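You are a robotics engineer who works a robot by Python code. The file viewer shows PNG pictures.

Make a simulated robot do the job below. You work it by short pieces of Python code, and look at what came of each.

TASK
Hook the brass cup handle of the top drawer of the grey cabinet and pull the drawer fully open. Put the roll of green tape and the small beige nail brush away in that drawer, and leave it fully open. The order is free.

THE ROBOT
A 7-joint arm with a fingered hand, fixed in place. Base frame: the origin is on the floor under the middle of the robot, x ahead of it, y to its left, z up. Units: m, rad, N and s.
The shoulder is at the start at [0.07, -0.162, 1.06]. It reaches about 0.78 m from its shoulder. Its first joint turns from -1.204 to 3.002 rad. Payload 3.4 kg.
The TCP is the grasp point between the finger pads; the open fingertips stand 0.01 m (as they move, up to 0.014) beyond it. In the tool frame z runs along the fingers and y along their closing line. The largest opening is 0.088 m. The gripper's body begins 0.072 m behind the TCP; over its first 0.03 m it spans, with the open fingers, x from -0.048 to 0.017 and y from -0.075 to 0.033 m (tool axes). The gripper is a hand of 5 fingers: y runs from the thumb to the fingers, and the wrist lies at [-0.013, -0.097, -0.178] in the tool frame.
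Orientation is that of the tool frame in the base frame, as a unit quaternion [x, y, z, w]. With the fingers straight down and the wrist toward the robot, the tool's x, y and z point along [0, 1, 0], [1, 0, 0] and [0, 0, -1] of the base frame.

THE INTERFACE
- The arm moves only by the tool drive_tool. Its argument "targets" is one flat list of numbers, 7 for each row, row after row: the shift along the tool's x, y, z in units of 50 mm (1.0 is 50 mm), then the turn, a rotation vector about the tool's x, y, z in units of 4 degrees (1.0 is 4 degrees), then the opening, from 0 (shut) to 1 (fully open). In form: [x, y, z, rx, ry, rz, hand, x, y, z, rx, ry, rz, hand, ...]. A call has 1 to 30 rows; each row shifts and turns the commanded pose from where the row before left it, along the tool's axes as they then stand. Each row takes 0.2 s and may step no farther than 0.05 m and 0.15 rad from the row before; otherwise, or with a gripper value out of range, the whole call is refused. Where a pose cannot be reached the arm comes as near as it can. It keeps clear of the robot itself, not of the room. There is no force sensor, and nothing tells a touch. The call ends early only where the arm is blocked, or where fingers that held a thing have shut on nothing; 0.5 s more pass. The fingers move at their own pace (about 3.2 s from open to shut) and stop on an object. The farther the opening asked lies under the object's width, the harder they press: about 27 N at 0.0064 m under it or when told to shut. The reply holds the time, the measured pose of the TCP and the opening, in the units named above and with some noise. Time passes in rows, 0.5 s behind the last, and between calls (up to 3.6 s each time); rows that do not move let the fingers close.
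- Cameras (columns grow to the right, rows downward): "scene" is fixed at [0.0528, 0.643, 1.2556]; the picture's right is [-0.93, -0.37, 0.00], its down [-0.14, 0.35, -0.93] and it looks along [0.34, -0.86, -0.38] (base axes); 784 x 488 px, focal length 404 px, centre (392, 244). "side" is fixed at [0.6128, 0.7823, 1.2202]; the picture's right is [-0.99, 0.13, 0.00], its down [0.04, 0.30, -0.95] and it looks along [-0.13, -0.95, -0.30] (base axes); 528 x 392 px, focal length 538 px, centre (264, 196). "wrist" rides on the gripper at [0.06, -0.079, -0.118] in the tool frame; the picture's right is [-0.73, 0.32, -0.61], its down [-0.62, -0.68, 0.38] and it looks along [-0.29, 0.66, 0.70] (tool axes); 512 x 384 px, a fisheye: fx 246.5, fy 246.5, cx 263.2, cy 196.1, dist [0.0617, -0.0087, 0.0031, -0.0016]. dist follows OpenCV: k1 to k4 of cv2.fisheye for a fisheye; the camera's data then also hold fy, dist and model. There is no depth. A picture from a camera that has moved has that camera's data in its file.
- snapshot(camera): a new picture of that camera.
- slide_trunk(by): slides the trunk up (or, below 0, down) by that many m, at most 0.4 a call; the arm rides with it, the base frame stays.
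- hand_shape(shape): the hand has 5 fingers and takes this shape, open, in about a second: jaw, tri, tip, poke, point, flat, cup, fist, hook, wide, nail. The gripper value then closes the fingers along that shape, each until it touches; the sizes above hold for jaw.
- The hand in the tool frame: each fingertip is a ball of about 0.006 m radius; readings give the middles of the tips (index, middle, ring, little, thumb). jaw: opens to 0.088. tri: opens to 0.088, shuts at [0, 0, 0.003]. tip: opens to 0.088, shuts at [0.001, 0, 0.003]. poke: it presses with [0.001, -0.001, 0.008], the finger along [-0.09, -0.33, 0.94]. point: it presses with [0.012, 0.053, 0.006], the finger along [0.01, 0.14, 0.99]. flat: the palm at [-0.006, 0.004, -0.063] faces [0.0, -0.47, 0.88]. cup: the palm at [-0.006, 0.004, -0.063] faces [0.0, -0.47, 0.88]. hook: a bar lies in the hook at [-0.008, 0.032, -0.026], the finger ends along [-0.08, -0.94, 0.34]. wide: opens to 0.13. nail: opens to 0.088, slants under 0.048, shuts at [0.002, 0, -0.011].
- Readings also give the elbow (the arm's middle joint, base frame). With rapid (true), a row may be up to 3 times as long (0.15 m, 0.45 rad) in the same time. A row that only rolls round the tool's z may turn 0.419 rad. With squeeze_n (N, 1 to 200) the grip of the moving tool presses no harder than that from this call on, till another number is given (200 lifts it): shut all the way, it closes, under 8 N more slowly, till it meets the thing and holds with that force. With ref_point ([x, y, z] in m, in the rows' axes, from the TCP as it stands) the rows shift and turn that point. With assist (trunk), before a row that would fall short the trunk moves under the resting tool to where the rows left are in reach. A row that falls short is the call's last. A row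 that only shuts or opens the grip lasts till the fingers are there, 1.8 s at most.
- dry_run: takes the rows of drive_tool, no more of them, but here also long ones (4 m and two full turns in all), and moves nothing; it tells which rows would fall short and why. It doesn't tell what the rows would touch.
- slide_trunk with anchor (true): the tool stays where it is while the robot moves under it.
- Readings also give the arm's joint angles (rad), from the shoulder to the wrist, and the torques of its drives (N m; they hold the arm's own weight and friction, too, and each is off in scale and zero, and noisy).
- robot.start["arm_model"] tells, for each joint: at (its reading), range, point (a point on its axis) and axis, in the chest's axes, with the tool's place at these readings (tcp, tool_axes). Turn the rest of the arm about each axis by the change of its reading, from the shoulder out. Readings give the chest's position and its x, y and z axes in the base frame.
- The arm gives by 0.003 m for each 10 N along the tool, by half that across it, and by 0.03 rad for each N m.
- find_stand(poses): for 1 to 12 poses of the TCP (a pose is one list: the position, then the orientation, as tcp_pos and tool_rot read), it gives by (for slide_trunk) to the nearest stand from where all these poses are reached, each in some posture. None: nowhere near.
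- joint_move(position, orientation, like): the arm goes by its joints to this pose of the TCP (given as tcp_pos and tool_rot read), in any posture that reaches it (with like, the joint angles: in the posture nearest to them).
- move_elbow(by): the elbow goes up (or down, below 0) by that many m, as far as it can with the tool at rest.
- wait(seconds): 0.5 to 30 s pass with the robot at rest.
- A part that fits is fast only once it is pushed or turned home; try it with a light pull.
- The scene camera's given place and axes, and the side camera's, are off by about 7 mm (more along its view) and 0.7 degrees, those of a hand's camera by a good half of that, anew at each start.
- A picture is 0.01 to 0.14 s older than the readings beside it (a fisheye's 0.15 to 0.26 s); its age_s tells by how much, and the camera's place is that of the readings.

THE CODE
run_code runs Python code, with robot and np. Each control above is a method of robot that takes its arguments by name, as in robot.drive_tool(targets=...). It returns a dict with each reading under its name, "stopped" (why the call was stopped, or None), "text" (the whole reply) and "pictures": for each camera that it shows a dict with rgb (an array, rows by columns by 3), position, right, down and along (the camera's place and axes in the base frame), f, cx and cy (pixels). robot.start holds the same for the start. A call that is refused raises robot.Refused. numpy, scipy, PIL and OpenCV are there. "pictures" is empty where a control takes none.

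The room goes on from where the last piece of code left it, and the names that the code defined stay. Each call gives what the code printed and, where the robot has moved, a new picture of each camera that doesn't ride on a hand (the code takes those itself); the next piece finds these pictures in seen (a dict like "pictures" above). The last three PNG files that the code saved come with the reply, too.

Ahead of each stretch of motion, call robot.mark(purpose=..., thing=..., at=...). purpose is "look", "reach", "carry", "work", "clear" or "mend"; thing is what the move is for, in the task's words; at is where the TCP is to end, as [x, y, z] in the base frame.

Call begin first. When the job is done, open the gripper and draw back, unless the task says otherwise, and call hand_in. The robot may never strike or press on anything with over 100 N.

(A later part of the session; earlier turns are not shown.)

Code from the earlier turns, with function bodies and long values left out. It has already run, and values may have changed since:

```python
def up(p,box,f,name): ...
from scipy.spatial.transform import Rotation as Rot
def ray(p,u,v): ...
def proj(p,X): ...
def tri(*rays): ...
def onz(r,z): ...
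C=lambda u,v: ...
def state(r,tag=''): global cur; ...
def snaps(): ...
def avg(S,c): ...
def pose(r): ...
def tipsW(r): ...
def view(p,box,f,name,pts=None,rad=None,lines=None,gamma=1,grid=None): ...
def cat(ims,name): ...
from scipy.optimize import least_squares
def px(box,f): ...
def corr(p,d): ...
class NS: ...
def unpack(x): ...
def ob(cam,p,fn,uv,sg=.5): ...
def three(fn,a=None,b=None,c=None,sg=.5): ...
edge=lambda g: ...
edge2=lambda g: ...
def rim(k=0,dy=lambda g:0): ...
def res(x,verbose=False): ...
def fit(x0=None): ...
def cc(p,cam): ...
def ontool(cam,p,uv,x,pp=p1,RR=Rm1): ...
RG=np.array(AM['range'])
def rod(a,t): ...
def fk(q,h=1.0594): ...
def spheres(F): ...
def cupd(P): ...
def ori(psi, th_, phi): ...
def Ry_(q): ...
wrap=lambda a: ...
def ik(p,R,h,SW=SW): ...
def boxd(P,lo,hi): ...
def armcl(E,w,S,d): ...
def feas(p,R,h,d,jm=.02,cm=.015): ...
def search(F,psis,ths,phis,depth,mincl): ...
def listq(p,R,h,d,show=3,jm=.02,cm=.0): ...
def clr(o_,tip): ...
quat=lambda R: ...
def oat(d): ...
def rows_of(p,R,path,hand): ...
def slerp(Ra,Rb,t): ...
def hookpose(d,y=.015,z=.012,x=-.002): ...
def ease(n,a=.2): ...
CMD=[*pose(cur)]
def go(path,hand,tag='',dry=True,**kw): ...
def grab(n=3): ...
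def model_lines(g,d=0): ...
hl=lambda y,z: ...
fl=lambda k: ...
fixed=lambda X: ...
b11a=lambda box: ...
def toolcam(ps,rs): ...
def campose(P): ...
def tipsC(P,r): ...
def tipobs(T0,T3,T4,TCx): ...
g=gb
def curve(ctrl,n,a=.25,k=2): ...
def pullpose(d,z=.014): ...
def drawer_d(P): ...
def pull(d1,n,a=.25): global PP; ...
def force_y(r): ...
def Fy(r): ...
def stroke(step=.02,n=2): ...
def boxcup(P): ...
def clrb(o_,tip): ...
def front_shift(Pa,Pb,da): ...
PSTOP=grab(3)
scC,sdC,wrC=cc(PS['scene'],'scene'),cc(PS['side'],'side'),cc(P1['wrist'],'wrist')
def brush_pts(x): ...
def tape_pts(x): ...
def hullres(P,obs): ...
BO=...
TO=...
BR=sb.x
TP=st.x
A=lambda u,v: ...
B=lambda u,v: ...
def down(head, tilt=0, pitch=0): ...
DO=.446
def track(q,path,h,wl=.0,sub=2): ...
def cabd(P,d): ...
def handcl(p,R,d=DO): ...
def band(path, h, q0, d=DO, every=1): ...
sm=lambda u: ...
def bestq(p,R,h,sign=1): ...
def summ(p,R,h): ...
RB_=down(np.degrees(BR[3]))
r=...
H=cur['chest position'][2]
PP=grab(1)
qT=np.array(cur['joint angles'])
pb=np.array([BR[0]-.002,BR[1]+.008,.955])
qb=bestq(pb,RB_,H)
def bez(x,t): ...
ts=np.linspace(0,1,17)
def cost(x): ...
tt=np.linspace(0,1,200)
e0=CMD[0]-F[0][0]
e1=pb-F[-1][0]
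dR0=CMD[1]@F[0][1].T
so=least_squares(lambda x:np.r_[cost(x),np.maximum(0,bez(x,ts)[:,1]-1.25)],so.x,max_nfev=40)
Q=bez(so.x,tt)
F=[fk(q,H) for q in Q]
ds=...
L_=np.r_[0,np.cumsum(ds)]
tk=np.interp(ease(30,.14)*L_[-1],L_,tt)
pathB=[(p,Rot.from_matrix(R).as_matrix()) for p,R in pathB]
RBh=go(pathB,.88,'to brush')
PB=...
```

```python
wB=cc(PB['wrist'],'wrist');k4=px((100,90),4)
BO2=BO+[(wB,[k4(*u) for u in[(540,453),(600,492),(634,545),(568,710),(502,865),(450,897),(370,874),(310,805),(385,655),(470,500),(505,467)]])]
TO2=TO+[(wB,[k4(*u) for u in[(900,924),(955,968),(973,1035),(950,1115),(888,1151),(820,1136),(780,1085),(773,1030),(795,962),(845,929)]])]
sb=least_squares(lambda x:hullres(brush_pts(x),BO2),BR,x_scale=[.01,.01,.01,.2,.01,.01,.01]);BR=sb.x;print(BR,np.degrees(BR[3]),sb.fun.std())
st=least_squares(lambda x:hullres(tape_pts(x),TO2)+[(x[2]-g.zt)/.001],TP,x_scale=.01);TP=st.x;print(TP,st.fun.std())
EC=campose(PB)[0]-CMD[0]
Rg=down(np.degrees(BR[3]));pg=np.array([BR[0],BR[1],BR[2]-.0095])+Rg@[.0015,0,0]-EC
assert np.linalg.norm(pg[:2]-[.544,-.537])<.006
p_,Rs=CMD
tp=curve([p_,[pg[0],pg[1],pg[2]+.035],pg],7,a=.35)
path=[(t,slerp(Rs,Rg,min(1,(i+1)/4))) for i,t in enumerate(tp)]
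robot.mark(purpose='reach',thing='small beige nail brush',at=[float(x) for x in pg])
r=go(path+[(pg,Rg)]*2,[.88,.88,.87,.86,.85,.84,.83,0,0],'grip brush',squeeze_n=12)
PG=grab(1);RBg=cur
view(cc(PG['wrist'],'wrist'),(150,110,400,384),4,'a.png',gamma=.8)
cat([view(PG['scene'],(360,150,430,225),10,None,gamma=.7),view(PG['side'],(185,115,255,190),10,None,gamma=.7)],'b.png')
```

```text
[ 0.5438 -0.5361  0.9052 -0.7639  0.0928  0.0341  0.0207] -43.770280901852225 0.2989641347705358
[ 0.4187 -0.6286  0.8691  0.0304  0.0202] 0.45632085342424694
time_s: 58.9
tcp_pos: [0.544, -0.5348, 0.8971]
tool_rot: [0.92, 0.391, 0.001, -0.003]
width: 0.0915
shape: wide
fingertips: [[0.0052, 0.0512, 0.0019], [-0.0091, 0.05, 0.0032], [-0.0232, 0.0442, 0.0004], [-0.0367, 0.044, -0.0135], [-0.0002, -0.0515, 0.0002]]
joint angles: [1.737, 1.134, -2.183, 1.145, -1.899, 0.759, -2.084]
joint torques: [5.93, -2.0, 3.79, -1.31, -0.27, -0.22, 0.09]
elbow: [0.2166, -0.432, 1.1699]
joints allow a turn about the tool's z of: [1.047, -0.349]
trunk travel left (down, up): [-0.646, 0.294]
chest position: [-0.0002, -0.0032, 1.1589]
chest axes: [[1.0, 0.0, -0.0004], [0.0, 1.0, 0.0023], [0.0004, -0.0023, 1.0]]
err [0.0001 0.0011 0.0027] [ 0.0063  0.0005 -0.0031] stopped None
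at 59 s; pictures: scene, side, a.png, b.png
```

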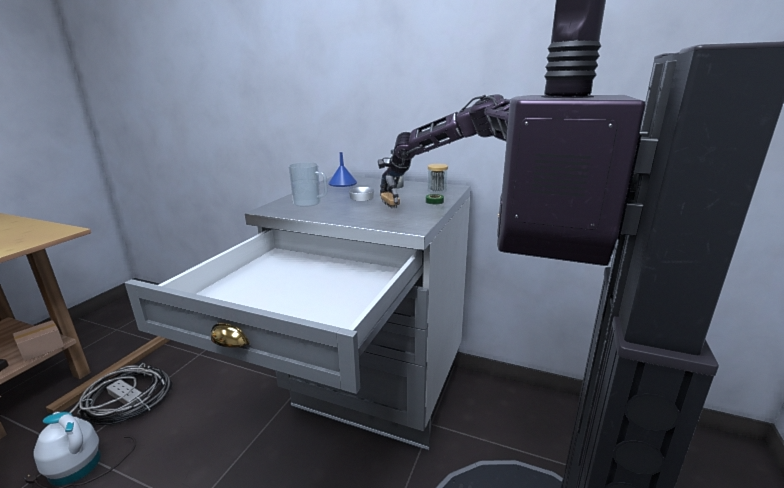

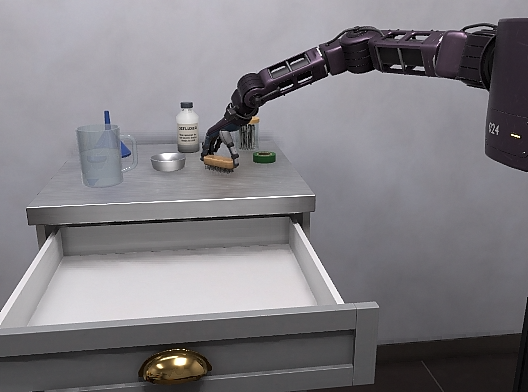

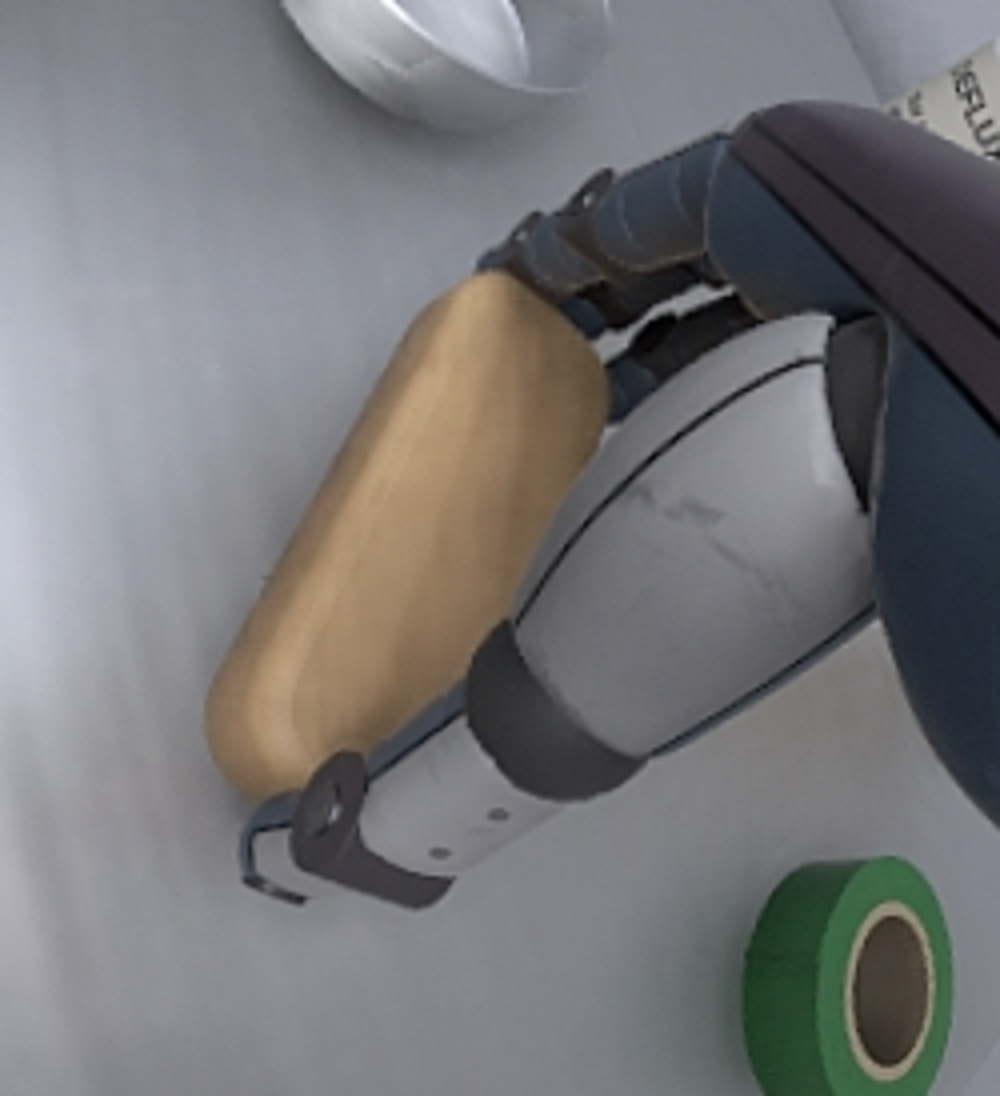

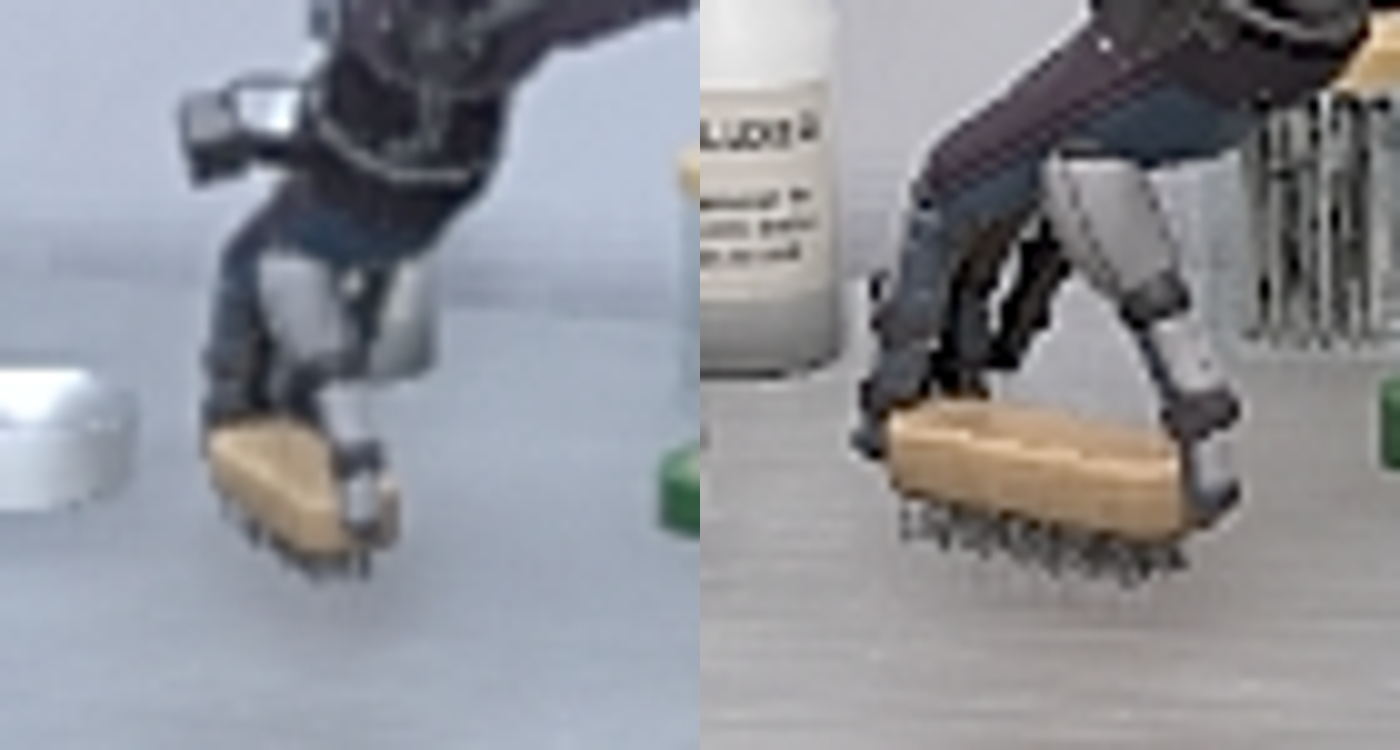

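```python
PD={c:avg([PB,PG],c) for c in('scene','side')}
def floorlines(z,hw=.2545,yb=-.373): return [np.array([[g.xc+hw,.08,z],[g.xc+hw,yb,z],[g.xc-hw,yb,z],[g.xc-hw,.08,z]])]
view(PD['scene'],(190,220,430,310),6,'a.png',gamma=1.3)
view(PD['side'],(0,215,360,335),4,'b.png',gamma=1)
def carry(p0,R0,p1,R1_,n,ztop,a=.22):
    ctrl=[p0,[p0[0],p0[1],ztop],[(p0[0]+p1[0])/2,(p0[1]+p1[1])/2,ztop],[p1[0],p1[1],min(ztop,p1[2]+.11)],p1]
    tp=curve(ctrl,n,a);u=ease(n,a)
    return [(t,slerp(R0,R1_,sm((x-.05)/.8))) for t,x in zip(tp,u)]
pl=np.array([.66,-.10,.730+(pg[2]-g.zt)+.02])
pathC=carry(*CMD,pl,down(0),22,.96)
band(pathC,H,np.array(cur['joint angles']),every=2)
print(robot.dry_run(targets=rows_of(*CMD,pathC,0))['text'])
```

```text
0 tcp [ 0.544 -0.536  0.898] n 20 arm cl min 0.119 likely 0.163 hand 0.010 q [ 1.19  1.17 -1.3   1.14 -2.17  0.98 -2.24] E [ 0.21 -0.44  1.11] Exmax 0.23
2 tcp [ 0.546 -0.528  0.924] n 19 arm cl min 0.131 likely 0.189 hand 0.036 q [ 1.26  1.19 -1.32  1.19 -2.16  1.05 -2.24] E [ 0.21 -0.44  1.12] Exmax 0.23
4 tcp [ 0.558 -0.484  0.954] n 14 arm cl min 0.177 likely 0.218 hand 0.066 q [ 1.29  1.16 -1.25  1.32 -2.21  1.2  -2.18] E [ 0.21 -0.44  1.13] Exmax 0.23
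6 tcp [ 0.575 -0.42   0.96 ] n 12 arm cl min 0.192 likely 0.225 hand 0.072 q [ 1.46  1.11 -1.48  1.43 -2.17  1.2  -2.08] E [ 0.23 -0.43  1.14] Exmax 0.25
8 tcp [ 0.592 -0.355  0.956] n 13 arm cl min 0.172 likely 0.221 hand 0.068 q [ 1.49  1.03 -1.54  1.49 -2.16  1.17 -2.07] E [ 0.25 -0.41  1.15] Exmax 0.27
10 tcp [ 0.609 -0.291  0.946] n 15 arm cl min 0.150 likely 0.213 hand 0.060 q [ 1.51  0.92 -1.6   1.5  -2.15  1.11 -2.1 ] E [ 0.28 -0.39  1.15] Exmax 0.30
12 tcp [ 0.626 -0.228  0.929] n 17 arm cl min 0.118 likely 0.209 hand 0.083 q [ 1.58  0.78 -1.77  1.46 -2.1   0.99 -2.09] E [ 0.31 -0.36  1.16] Exmax 0.33
14 tcp [ 0.642 -0.168  0.905] n 21 arm cl min 0.088 likely 0.208 hand 0.075 q [ 1.54  0.63 -1.8   1.36 -2.1   0.91 -2.11] E [ 0.34 -0.32  1.15] Exmax 0.35
16 tcp [ 0.654 -0.121  0.859] n 23 arm cl min 0.091 likely 0.182 hand 0.029 q [ 1.46  0.47 -1.84  1.21 -2.14  0.83 -2.09] E [ 0.36 -0.28  1.12] Exmax 0.37
18 tcp [ 0.659 -0.102  0.807] n 22 arm cl min 0.096 likely 0.130 hand -0.023 q [ 1.38  0.36 -1.9   1.04 -2.16  0.72 -2.05] E [ 0.36 -0.25  1.09] Exmax 0.38
20 tcp [ 0.66 -0.1   0.78] n 22 arm cl min 0.099 likely 0.103 hand -0.050 q [ 1.32  0.31 -1.9   0.94 -2.17  0.67 -2.06] E [ 0.36 -0.23  1.07] Exmax 0.38
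21 tcp [ 0.66  -0.1    0.776] n 22 arm cl min 0.099 likely 0.099 hand -0.054 q [ 1.31  0.31 -1.9   0.93 -2.17  0.66 -2.06] E [ 0.36 -0.23  1.07] Exmax 0.38
every row is in reach
fingertips at the last pose, as now bent (base frame): [[0.713, -0.093, 0.778], [0.712, -0.107, 0.777], [0.706, -0.121, 0.78], [0.705, -0.134, 0.794], [0.61, -0.098, 0.779]]
at 59 s; pictures: scene, side, a.png, b.png
```

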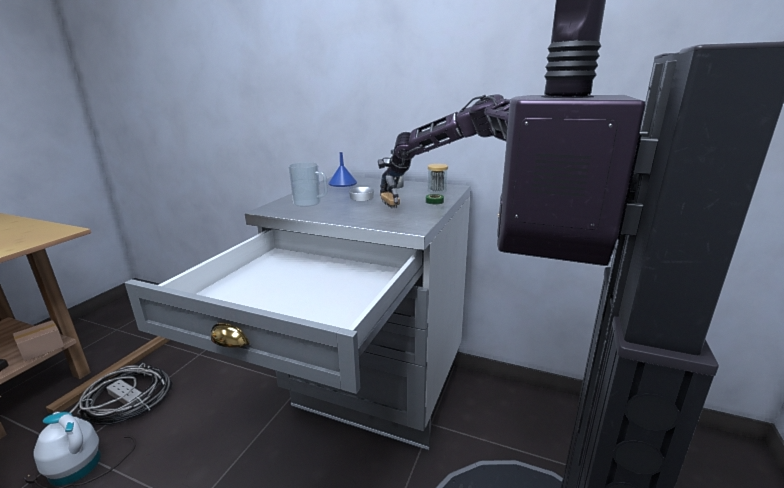

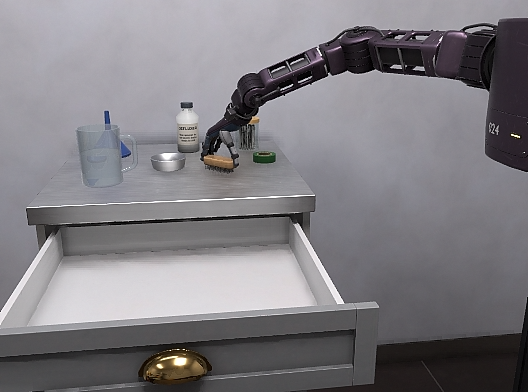

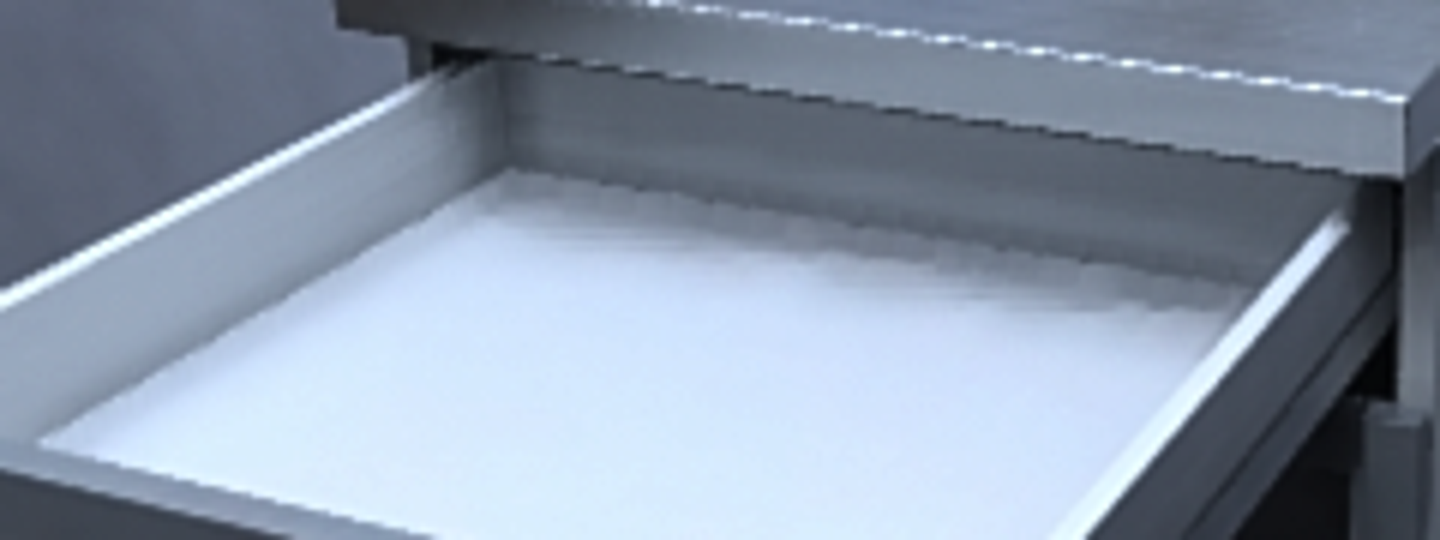

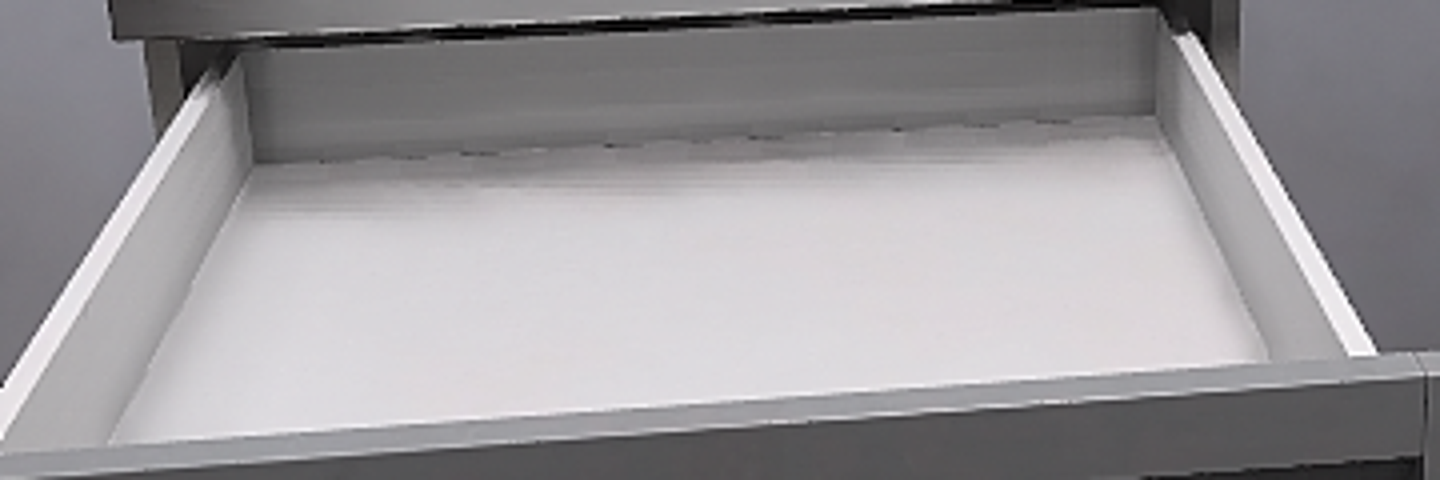

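```python
a6=px((190,220),6);b4=px((0,215),4)
def linres(p,Aw,Bw,uv):
    a,b=proj(p,np.array([Aw,Bw]));d=(b-a)/np.linalg.norm(b-a);return d[0]*(uv-a)[1]-d[1]*(uv-a)[0]
def fres(x):
    z,hw,yb=x;Lb,Rb,Lf,Rf=g.W([[hw,yb,z],[-hw,yb,z],[hw,.4,z],[-hw,.4,z]])
    o=list(proj(scC,Lb)[0]-a6(510,168))+list(proj(sdC,Lb)[0]-b4(254,165))+list(proj(sdC,Rb)[0]-b4(1157,115))
    o+=[linres(scC,Lb,Lf,a6(38,437)),linres(scC,Lb,Lf,a6(280,300)),linres(scC,Lb,Rb,a6(1240,287)),linres(sdC,Lb,Lf,b4(106,441)),linres(sdC,Rb,Rf,b4(1270,358))]
    return o
sf=least_squares(fres,[.73,.2545,-.035]);ZF=sf.x[0];print(sf.x,sf.fun.round(2),.5*np.sqrt(np.diag(np.linalg.inv(sf.jac.T@sf.jac))))
assert abs(ZF-.73)<.005
pl=np.array([.66,-.09,ZF+(pg[2]-g.zt)+.001])
pathC=carry(*CMD,pl+[0,0,.004],down(0),21,.96)+[(pl,down(0))]
pathC[-2]=(pl+[0,0,.003],down(0))
robot.mark(purpose='carry',thing='small beige nail brush',at=[float(x) for x in pl])
r=go(pathC,0,'carry brush')
PL=grab(1);print(campose(PL)[0],campose(PG)[0],'height over floor',campose(PL)[0][2]-ZF,'was',campose(PG)[0][2]-g.zt)
view(cc(PL['wrist'],'wrist'),(0,0,512,384),2,'a.png',lines=floorlines(ZF,sf.x[1],g.yf+sf.x[2]),gamma=1)
cat([view(PL['scene'],(260,230,340,310),9,None),view(PL['side'],(135,230,215,310),9,None)],'b.png')
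```

```text
[ 0.73    0.2555 -0.0366] [-0.41 -0.1   0.06 -0.08 -0.13  0.12  0.48 -0.05  0.35  0.25  0.41] [0.0012 0.0009 0.0028]
time_s: 64.4
tcp_pos: [0.6598, -0.0864, 0.7614]
tool_rot: [0.708, 0.706, 0.001, 0.0]
width: 0.0903
shape: wide
fingertips: [[0.0056, 0.0491, 0.0014], [-0.0086, 0.0491, 0.0043], [-0.0232, 0.0442, 0.0004], [-0.0367, 0.044, -0.0135], [-0.0014, -0.0534, -0.0008]]
joint angles: [1.316, 0.234, -2.023, 0.845, -2.108, 0.59, -2.012]
joint torques: [10.74, 0.13, 3.05, -1.19, -0.43, -0.3, 0.14]
elbow: [0.3643, -0.2069, 1.0719]
joints allow a turn about the tool's z of: [0.698, -0.175]
trunk travel left (down, up): [-0.646, 0.294]
chest position: [0.0016, -0.0018, 1.1611]
chest axes: [[1.0, 0.0, -0.0014], [0.0, 1.0, 0.0012], [0.0014, -0.0012, 1.0]]
err [-0.0002  0.0036  0.0041] [ 0.0014 -0.0014 -0.0028] stopped None
[ 0.6613 -0.0867  0.7616] [ 0.5448 -0.5336  0.8967] height over floor 0.03165956133689429 was 0.02868694360022328
at 64 s; pictures: scene, side, a.png, b.png
```

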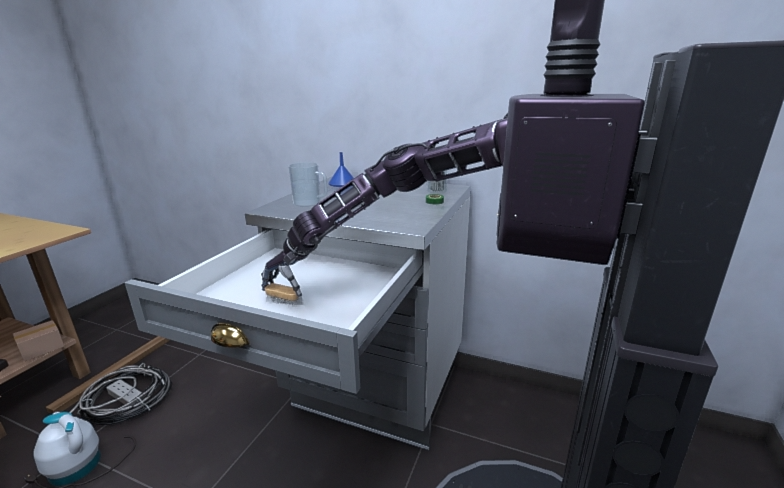

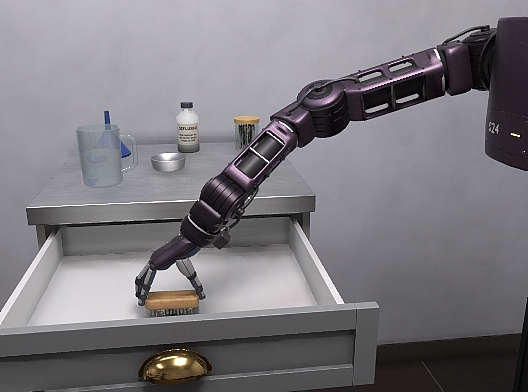

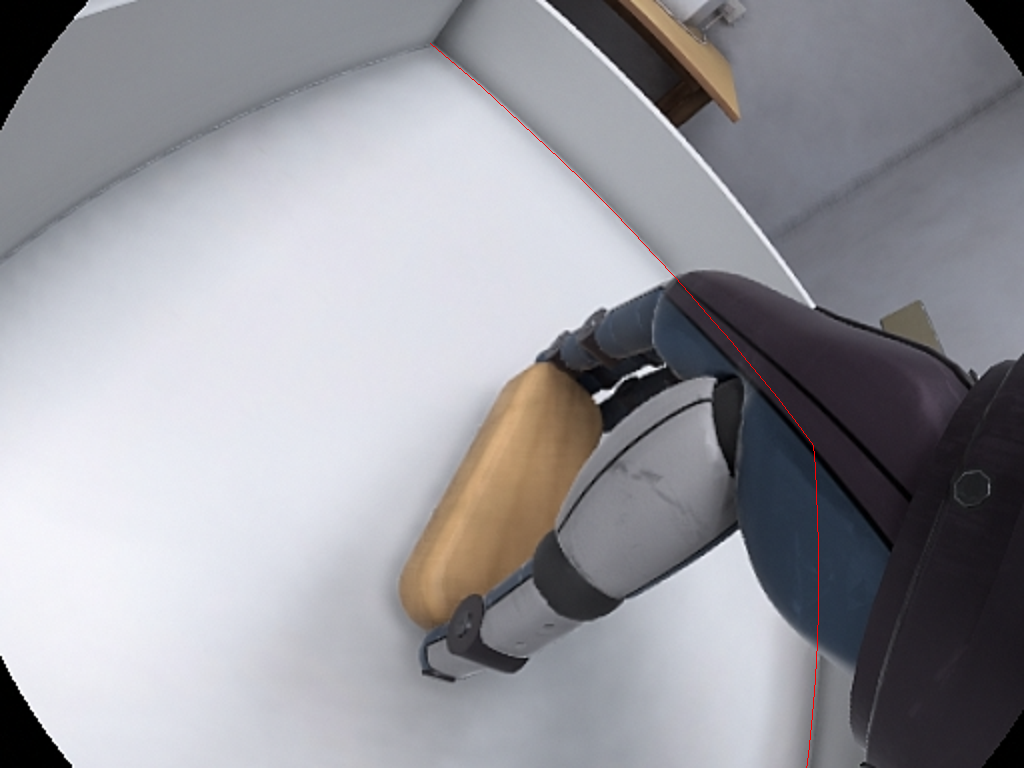

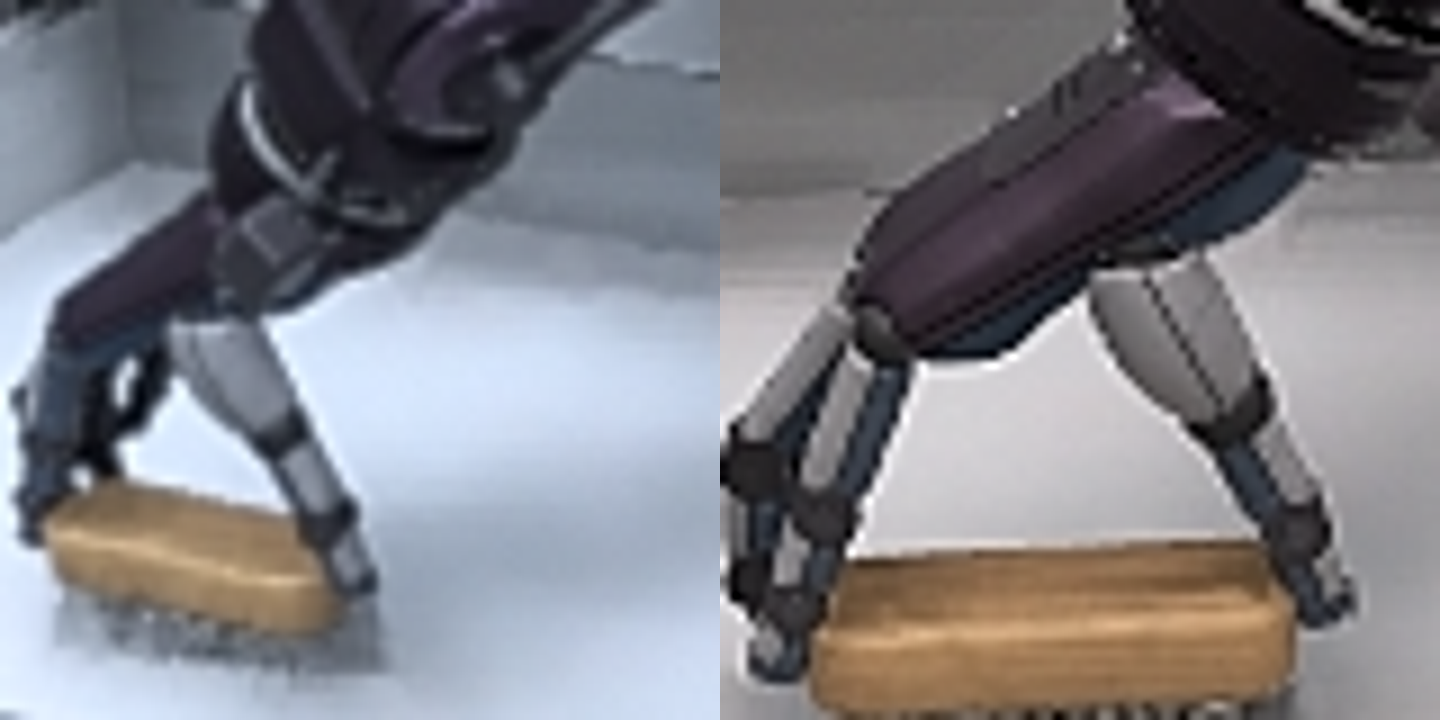

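```python
pl2=pl-[0,0,.0028]
RT=down(-60);ph=np.array([TP[0],TP[1]+.002,.925])
tp=curve([pl2,pl2+[0,0,.12],[.62,-.27,.96],[.52,-.50,.965],ph+[.008,.015,.03],ph],21,.2)
pathT=[(t,slerp(down(0),RT,sm((x-.08)/.82))) for t,x in zip(tp,ease(21,.2))]
band(pathT,H,np.array(cur['joint angles']),every=4)
robot.mark(purpose='clear',thing='small beige nail brush',at=[float(x) for x in pl2])
r=go([(pl2,down(0))]*2,[0,.88],'release brush')
if r and r['width']>.105:
    robot.mark(purpose='reach',thing='roll of green tape',at=[float(TP[0]),float(TP[1]),.881])
    r=go(pathT,np.interp(np.arange(21),[4,15],[.88,.68]),'to tape');RTh=r
    PT_=grab(2)
    ring=lambda x:[tape_pts(x)[:48],tape_pts(x)[48:]]
    view(cc(PT_['wrist'],'wrist'),(100,90,400,384),4,'a.png',tipsC(PT_,r),.006,lines=ring(TP),gamma=.8)
    cat([view(cc(PT_['scene'],'scene'),(400,145,470,220),10,None,tipsC(PT_,r),.006,gamma=.7),view(cc(PT_['side'],'side'),(230,105,300,180),10,None,tipsC(PT_,r),.006,gamma=.7)],'b.png')
    print(campose(PT_)[0]-CMD[0])
```

```text
0 tcp [ 0.66 -0.09  0.76] n 22 arm cl min 0.082 likely 0.082 hand -0.070 q [ 1.26  0.26 -1.88  0.85 -2.18  0.64 -2.08] E [ 0.36 -0.22  1.06] Exmax 0.38
4 tcp [ 0.653 -0.123  0.872] n 23 arm cl min 0.092 likely 0.195 hand 0.042 q [ 1.54  0.47 -1.93  1.24 -2.1   0.82 -2.  ] E [ 0.36 -0.28  1.14] Exmax 0.37
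8 tcp [ 0.615 -0.268  0.948] n 13 arm cl min 0.167 likely 0.221 hand 0.071 q [ 1.65  0.84 -1.81  1.49 -2.11  1.1  -1.92] E [ 0.3  -0.38  1.17] Exmax 0.31
12 tcp [ 0.552 -0.425  0.963] n 9 arm cl min 0.224 likely 0.228 hand 0.075 q [ 1.44  1.15 -1.45  1.53 -2.24  1.35 -1.88] E [ 0.22 -0.43  1.14] Exmax 0.24
16 tcp [ 0.462 -0.57   0.958] n 7 arm cl min 0.217 likely 0.223 hand 0.070 q [ 0.92  1.4  -0.87  1.44 -2.25  1.3  -2.03] E [ 0.14 -0.46  1.13] Exmax 0.15
20 tcp [ 0.419 -0.627  0.925] n 11 arm cl min 0.181 likely 0.190 hand 0.037 q [ 0.42  1.48 -0.51  1.33 -2.17  1.07 -2.12] E [ 0.11 -0.47  1.13] Exmax 0.13
time_s: 66.0
tcp_pos: [0.6628, -0.0885, 0.7585]
tool_rot: [0.708, 0.706, 0.001, 0.0]
width: 0.114
shape: wide
fingertips: [[0.0046, 0.0634, -0.0059], [-0.0088, 0.0635, -0.0045], [-0.0225, 0.0647, -0.0083], [-0.0362, 0.0588, -0.0238], [-0.0009, -0.0624, -0.0059]]
joint angles: [1.307, 0.225, -2.021, 0.824, -2.101, 0.583, -2.025]
joint torques: [10.55, -0.27, 3.07, -1.43, -0.34, -0.35, 0.11]
elbow: [0.3622, -0.2061, 1.0701]
joints allow a turn about the tool's z of: [0.698, -0.175]
trunk travel left (down, up): [-0.646, 0.294]
chest position: [0.0015, -0.0017, 1.1611]
chest axes: [[1.0, 0.0, -0.0013], [0.0, 1.0, 0.0012], [0.0013, -0.0012, 1.0]]
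err [0.0028 0.0015 0.004 ] [ 0.0014 -0.0014 -0.0028] stopped None
time_s: 71.0
tcp_pos: [0.4182, -0.6249, 0.9266]
tool_rot: [0.966, 0.259, 0.004, -0.001]
width: 0.0886
shape: wide
fingertips: [[0.0053, 0.0501, 0.0018], [-0.0088, 0.0512, 0.0031], [-0.0233, 0.0511, -0.0014], [-0.0361, 0.049, -0.017], [-0.0005, -0.0507, 0.001]]
joint angles: [1.873, 1.524, -2.084, 1.346, -2.082, 0.99, -2.051]
joint torques: [3.43, -4.34, 5.17, -1.22, -0.49, -0.36, 0.09]
elbow: [0.1137, -0.4704, 1.1568]
joints allow a turn about the tool's z of: [1.222, -0.524]
trunk travel left (down, up): [-0.646, 0.294]
chest position: [0.0008, -0.0034, 1.1597]
chest axes: [[1.0, 0.0, -0.0002], [0.0, 1.0, 0.0028], [0.0002, -0.0028, 1.0]]
err [-0.0005  0.0017  0.0016] [ 0.004  -0.0072  0.0003] stopped None
[0.0003 0.0037 0.0009]
at 71 s; pictures: scene, side, a.png, b.png
```

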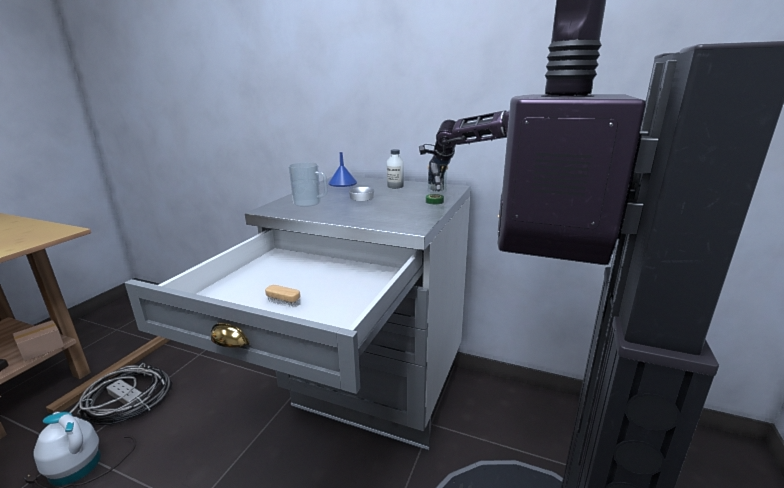

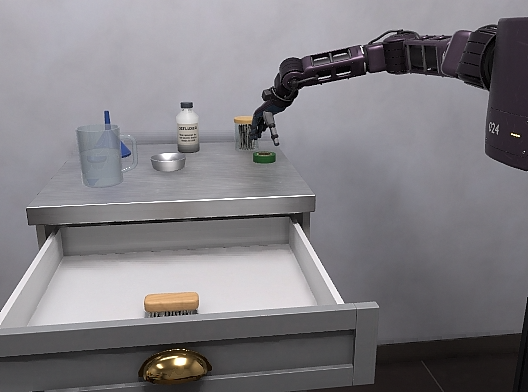

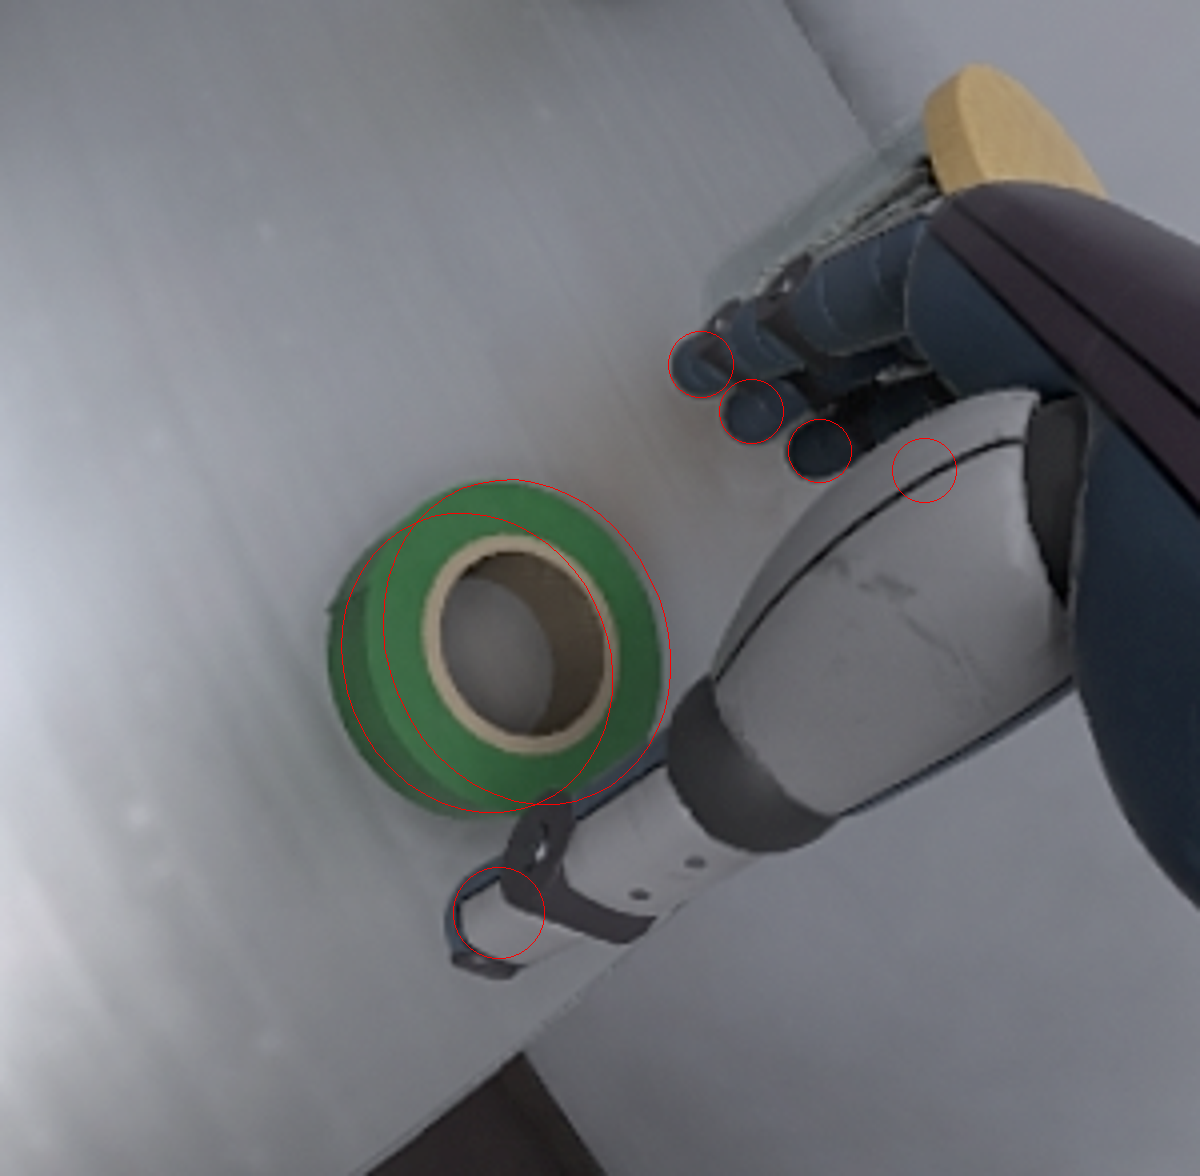

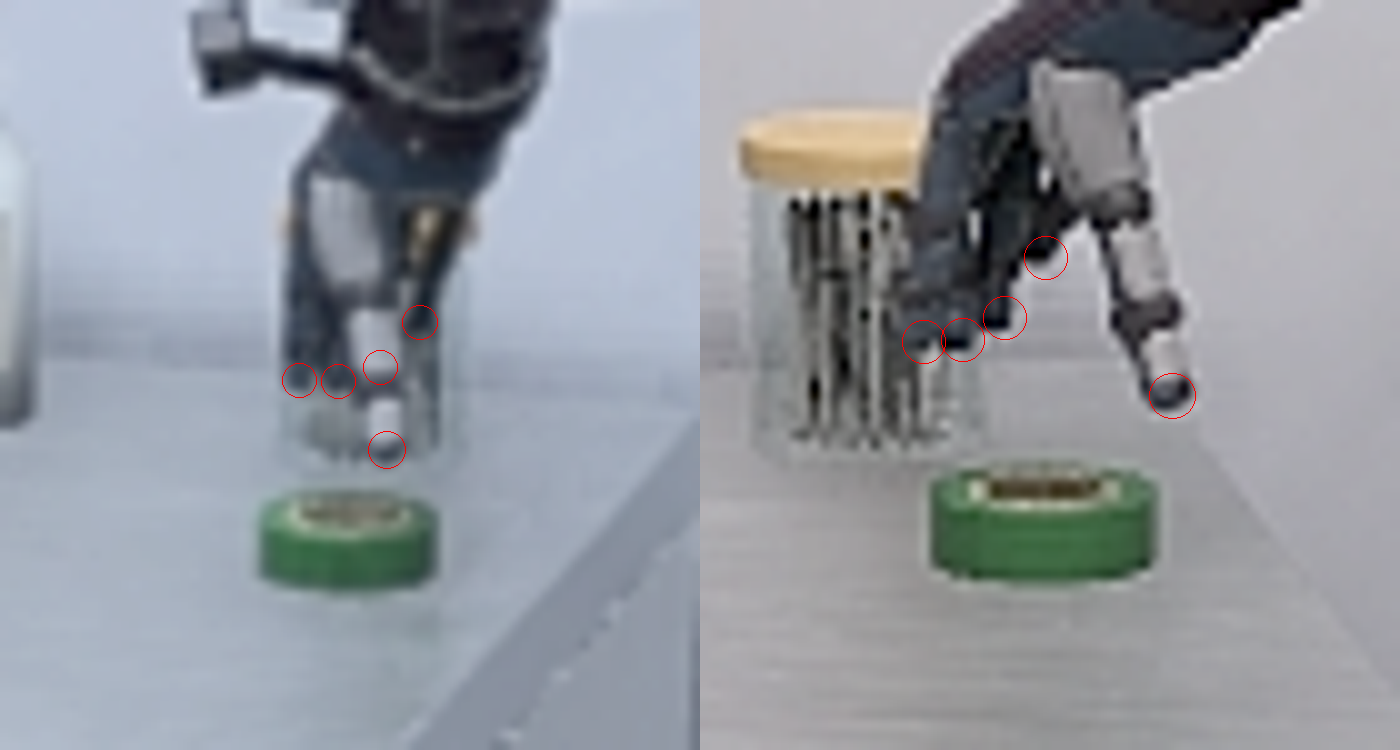

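```python
wT=cc(PT_['wrist'],'wrist')
TO3=[(wT,[k4(*u) for u in[(495,481),(580,508),(640,580),(661,660),(648,740),(480,818),(400,793),(345,725),(328,655),(365,548),(430,503)]])]
s3=least_squares(lambda x:hullres(tape_pts([x[0],x[1],.8685,x[2],.020]),TO3),[TP[0],TP[1],.03],x_scale=.01);print(s3.x,s3.fun.std())
cT=.65*s3.x[:2]+.35*TP[:2];EC=campose(PT_)[0]-CMD[0]
pt=np.array([*cT,.8815])+RT@[.0015,0,0]-EC;print(pt)
assert np.linalg.norm(pt[:2]-ph[:2])<.008
tp=curve([CMD[0],[pt[0],pt[1],pt[2]+.028],pt],6,a=.4)
robot.mark(purpose='reach',thing='roll of green tape',at=[float(x) for x in pt])
r=go([(t,RT) for t in tp]+[(pt,RT)]*2,[.68,.67,.66,.64,.62,.6,0,0],'grip tape',squeeze_n=12)
PG2=grab(1);print(campose(PG2)[0])
view(cc(PG2['wrist'],'wrist'),(150,110,400,384),4,'a.png',gamma=.8)
cat([view(PG2['scene'],(400,145,470,220),10,None,gamma=.7),view(PG2['side'],(230,105,300,180),10,None,gamma=.7)],'b.png')
plt_=np.array([.59,-.185,ZF+(campose(PG2)[0][2]-g.zt)-.0025])
pathD=carry(*CMD,plt_,down(-20),21,.945)
band(pathD,H,np.array(cur['joint angles']),every=2)
print(robot.dry_run(targets=rows_of(*CMD,pathD,0))['text'])
```

```text
[ 0.4191 -0.6264  0.0308] 0.3393911024835929
[ 0.42   -0.6302  0.8806]
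time_s: 74.1
tcp_pos: [0.4199, -0.6288, 0.8826]
tool_rot: [0.966, 0.259, 0.004, -0.001]
width: 0.0537
shape: wide
fingertips: [[0.0043, 0.0344, 0.0028], [-0.0088, 0.0356, 0.0031], [-0.0227, 0.0303, -0.0003], [-0.0358, 0.0495, -0.0185], [0.0009, -0.0315, 0.0028]]
joint angles: [1.744, 1.468, -2.142, 1.276, -2.068, 0.827, -1.963]
joint torques: [3.47, -2.6, 4.56, -1.3, -0.45, -0.39, 0.04]
elbow: [0.1275, -0.4675, 1.1548]
joints allow a turn about the tool's z of: [1.222, -0.524]
trunk travel left (down, up): [-0.646, 0.294]
chest position: [0.0008, -0.0034, 1.1597]
chest axes: [[1.0, 0.0, -0.0002], [0.0, 1.0, 0.0028], [0.0002, -0.0028, 1.0]]
err [-0.0001  0.0014  0.002 ] [ 0.004  -0.0072  0.0003] stopped None
[ 0.4208 -0.6262  0.8825]
0 tcp [ 0.42  -0.63   0.885] n 17 arm cl min 0.138 likely 0.149 hand -0.003 q [ 0.72  1.46 -0.96  1.26 -2.16  0.93 -2.06] E [ 0.12 -0.47  1.13] Exmax 0.15
2 tcp [ 0.424 -0.62   0.914] n 13 arm cl min 0.167 likely 0.179 hand 0.026 q [ 0.82  1.49 -0.99  1.34 -2.15  1.02 -2.06] E [ 0.12 -0.47  1.14] Exmax 0.14
4 tcp [ 0.444 -0.567  0.941] n 7 arm cl min 0.201 likely 0.206 hand 0.053 q [ 0.75  1.47 -0.81  1.52 -2.23  1.21 -1.99] E [ 0.12 -0.47  1.14] Exmax 0.12
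6 tcp [ 0.47  -0.498  0.945] n 6 arm cl min 0.208 likely 0.209 hand 0.057 q [ 1.04  1.42 -1.09  1.68 -2.26  1.29 -1.9 ] E [ 0.14 -0.47  1.13] Exmax 0.15
8 tcp [ 0.497 -0.429  0.937] n 8 arm cl min 0.200 likely 0.202 hand 0.049 q [ 1.    1.3  -1.02  1.77 -2.32  1.36 -1.9 ] E [ 0.17 -0.46  1.11] Exmax 0.19
10 tcp [ 0.522 -0.362  0.922] n 9 arm cl min 0.187 likely 0.187 hand 0.034 q [ 1.14  1.19 -1.23  1.8  -2.35  1.33 -1.87] E [ 0.2  -0.44  1.11] Exmax 0.23
12 tcp [ 0.547 -0.296  0.898] n 12 arm cl min 0.154 likely 0.168 hand 0.014 q [ 1.34  1.05 -1.54  1.77 -2.36  1.23 -1.79] E [ 0.25 -0.42  1.12] Exmax 0.28
14 tcp [ 0.57  -0.236  0.862] n 15 arm cl min 0.109 likely 0.153 hand 0.032 q [ 1.41  0.86 -1.75  1.68 -2.39  1.12 -1.68] E [ 0.29 -0.38  1.12] Exmax 0.32
16 tcp [ 0.586 -0.196  0.804] n 18 arm cl min 0.064 likely 0.127 hand -0.026 q [ 1.32  0.69 -1.81  1.51 -2.47  1.05 -1.59] E [ 0.32 -0.34  1.09] Exmax 0.35
18 tcp [ 0.59  -0.186  0.758] n 17 arm cl min 0.058 likely 0.081 hand -0.072 q [ 1.21  0.61 -1.78  1.37 -2.54  0.98 -1.56] E [ 0.32 -0.32  1.06] Exmax 0.36
20 tcp [ 0.59  -0.185  0.742] n 17 arm cl min 0.054 likely 0.065 hand -0.057 q [ 1.17  0.59 -1.78  1.32 -2.56  0.95 -1.56] E [ 0.32 -0.31  1.05] Exmax 0.36
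every row is in reach
fingertips at the last pose, as now bent (base frame): [[0.626, -0.191, 0.742], [0.622, -0.204, 0.742], [0.612, -0.215, 0.745], [0.626, -0.234, 0.763], [0.561, -0.172, 0.742]]
at 74 s; pictures: scene, side, a.png, b.png
```

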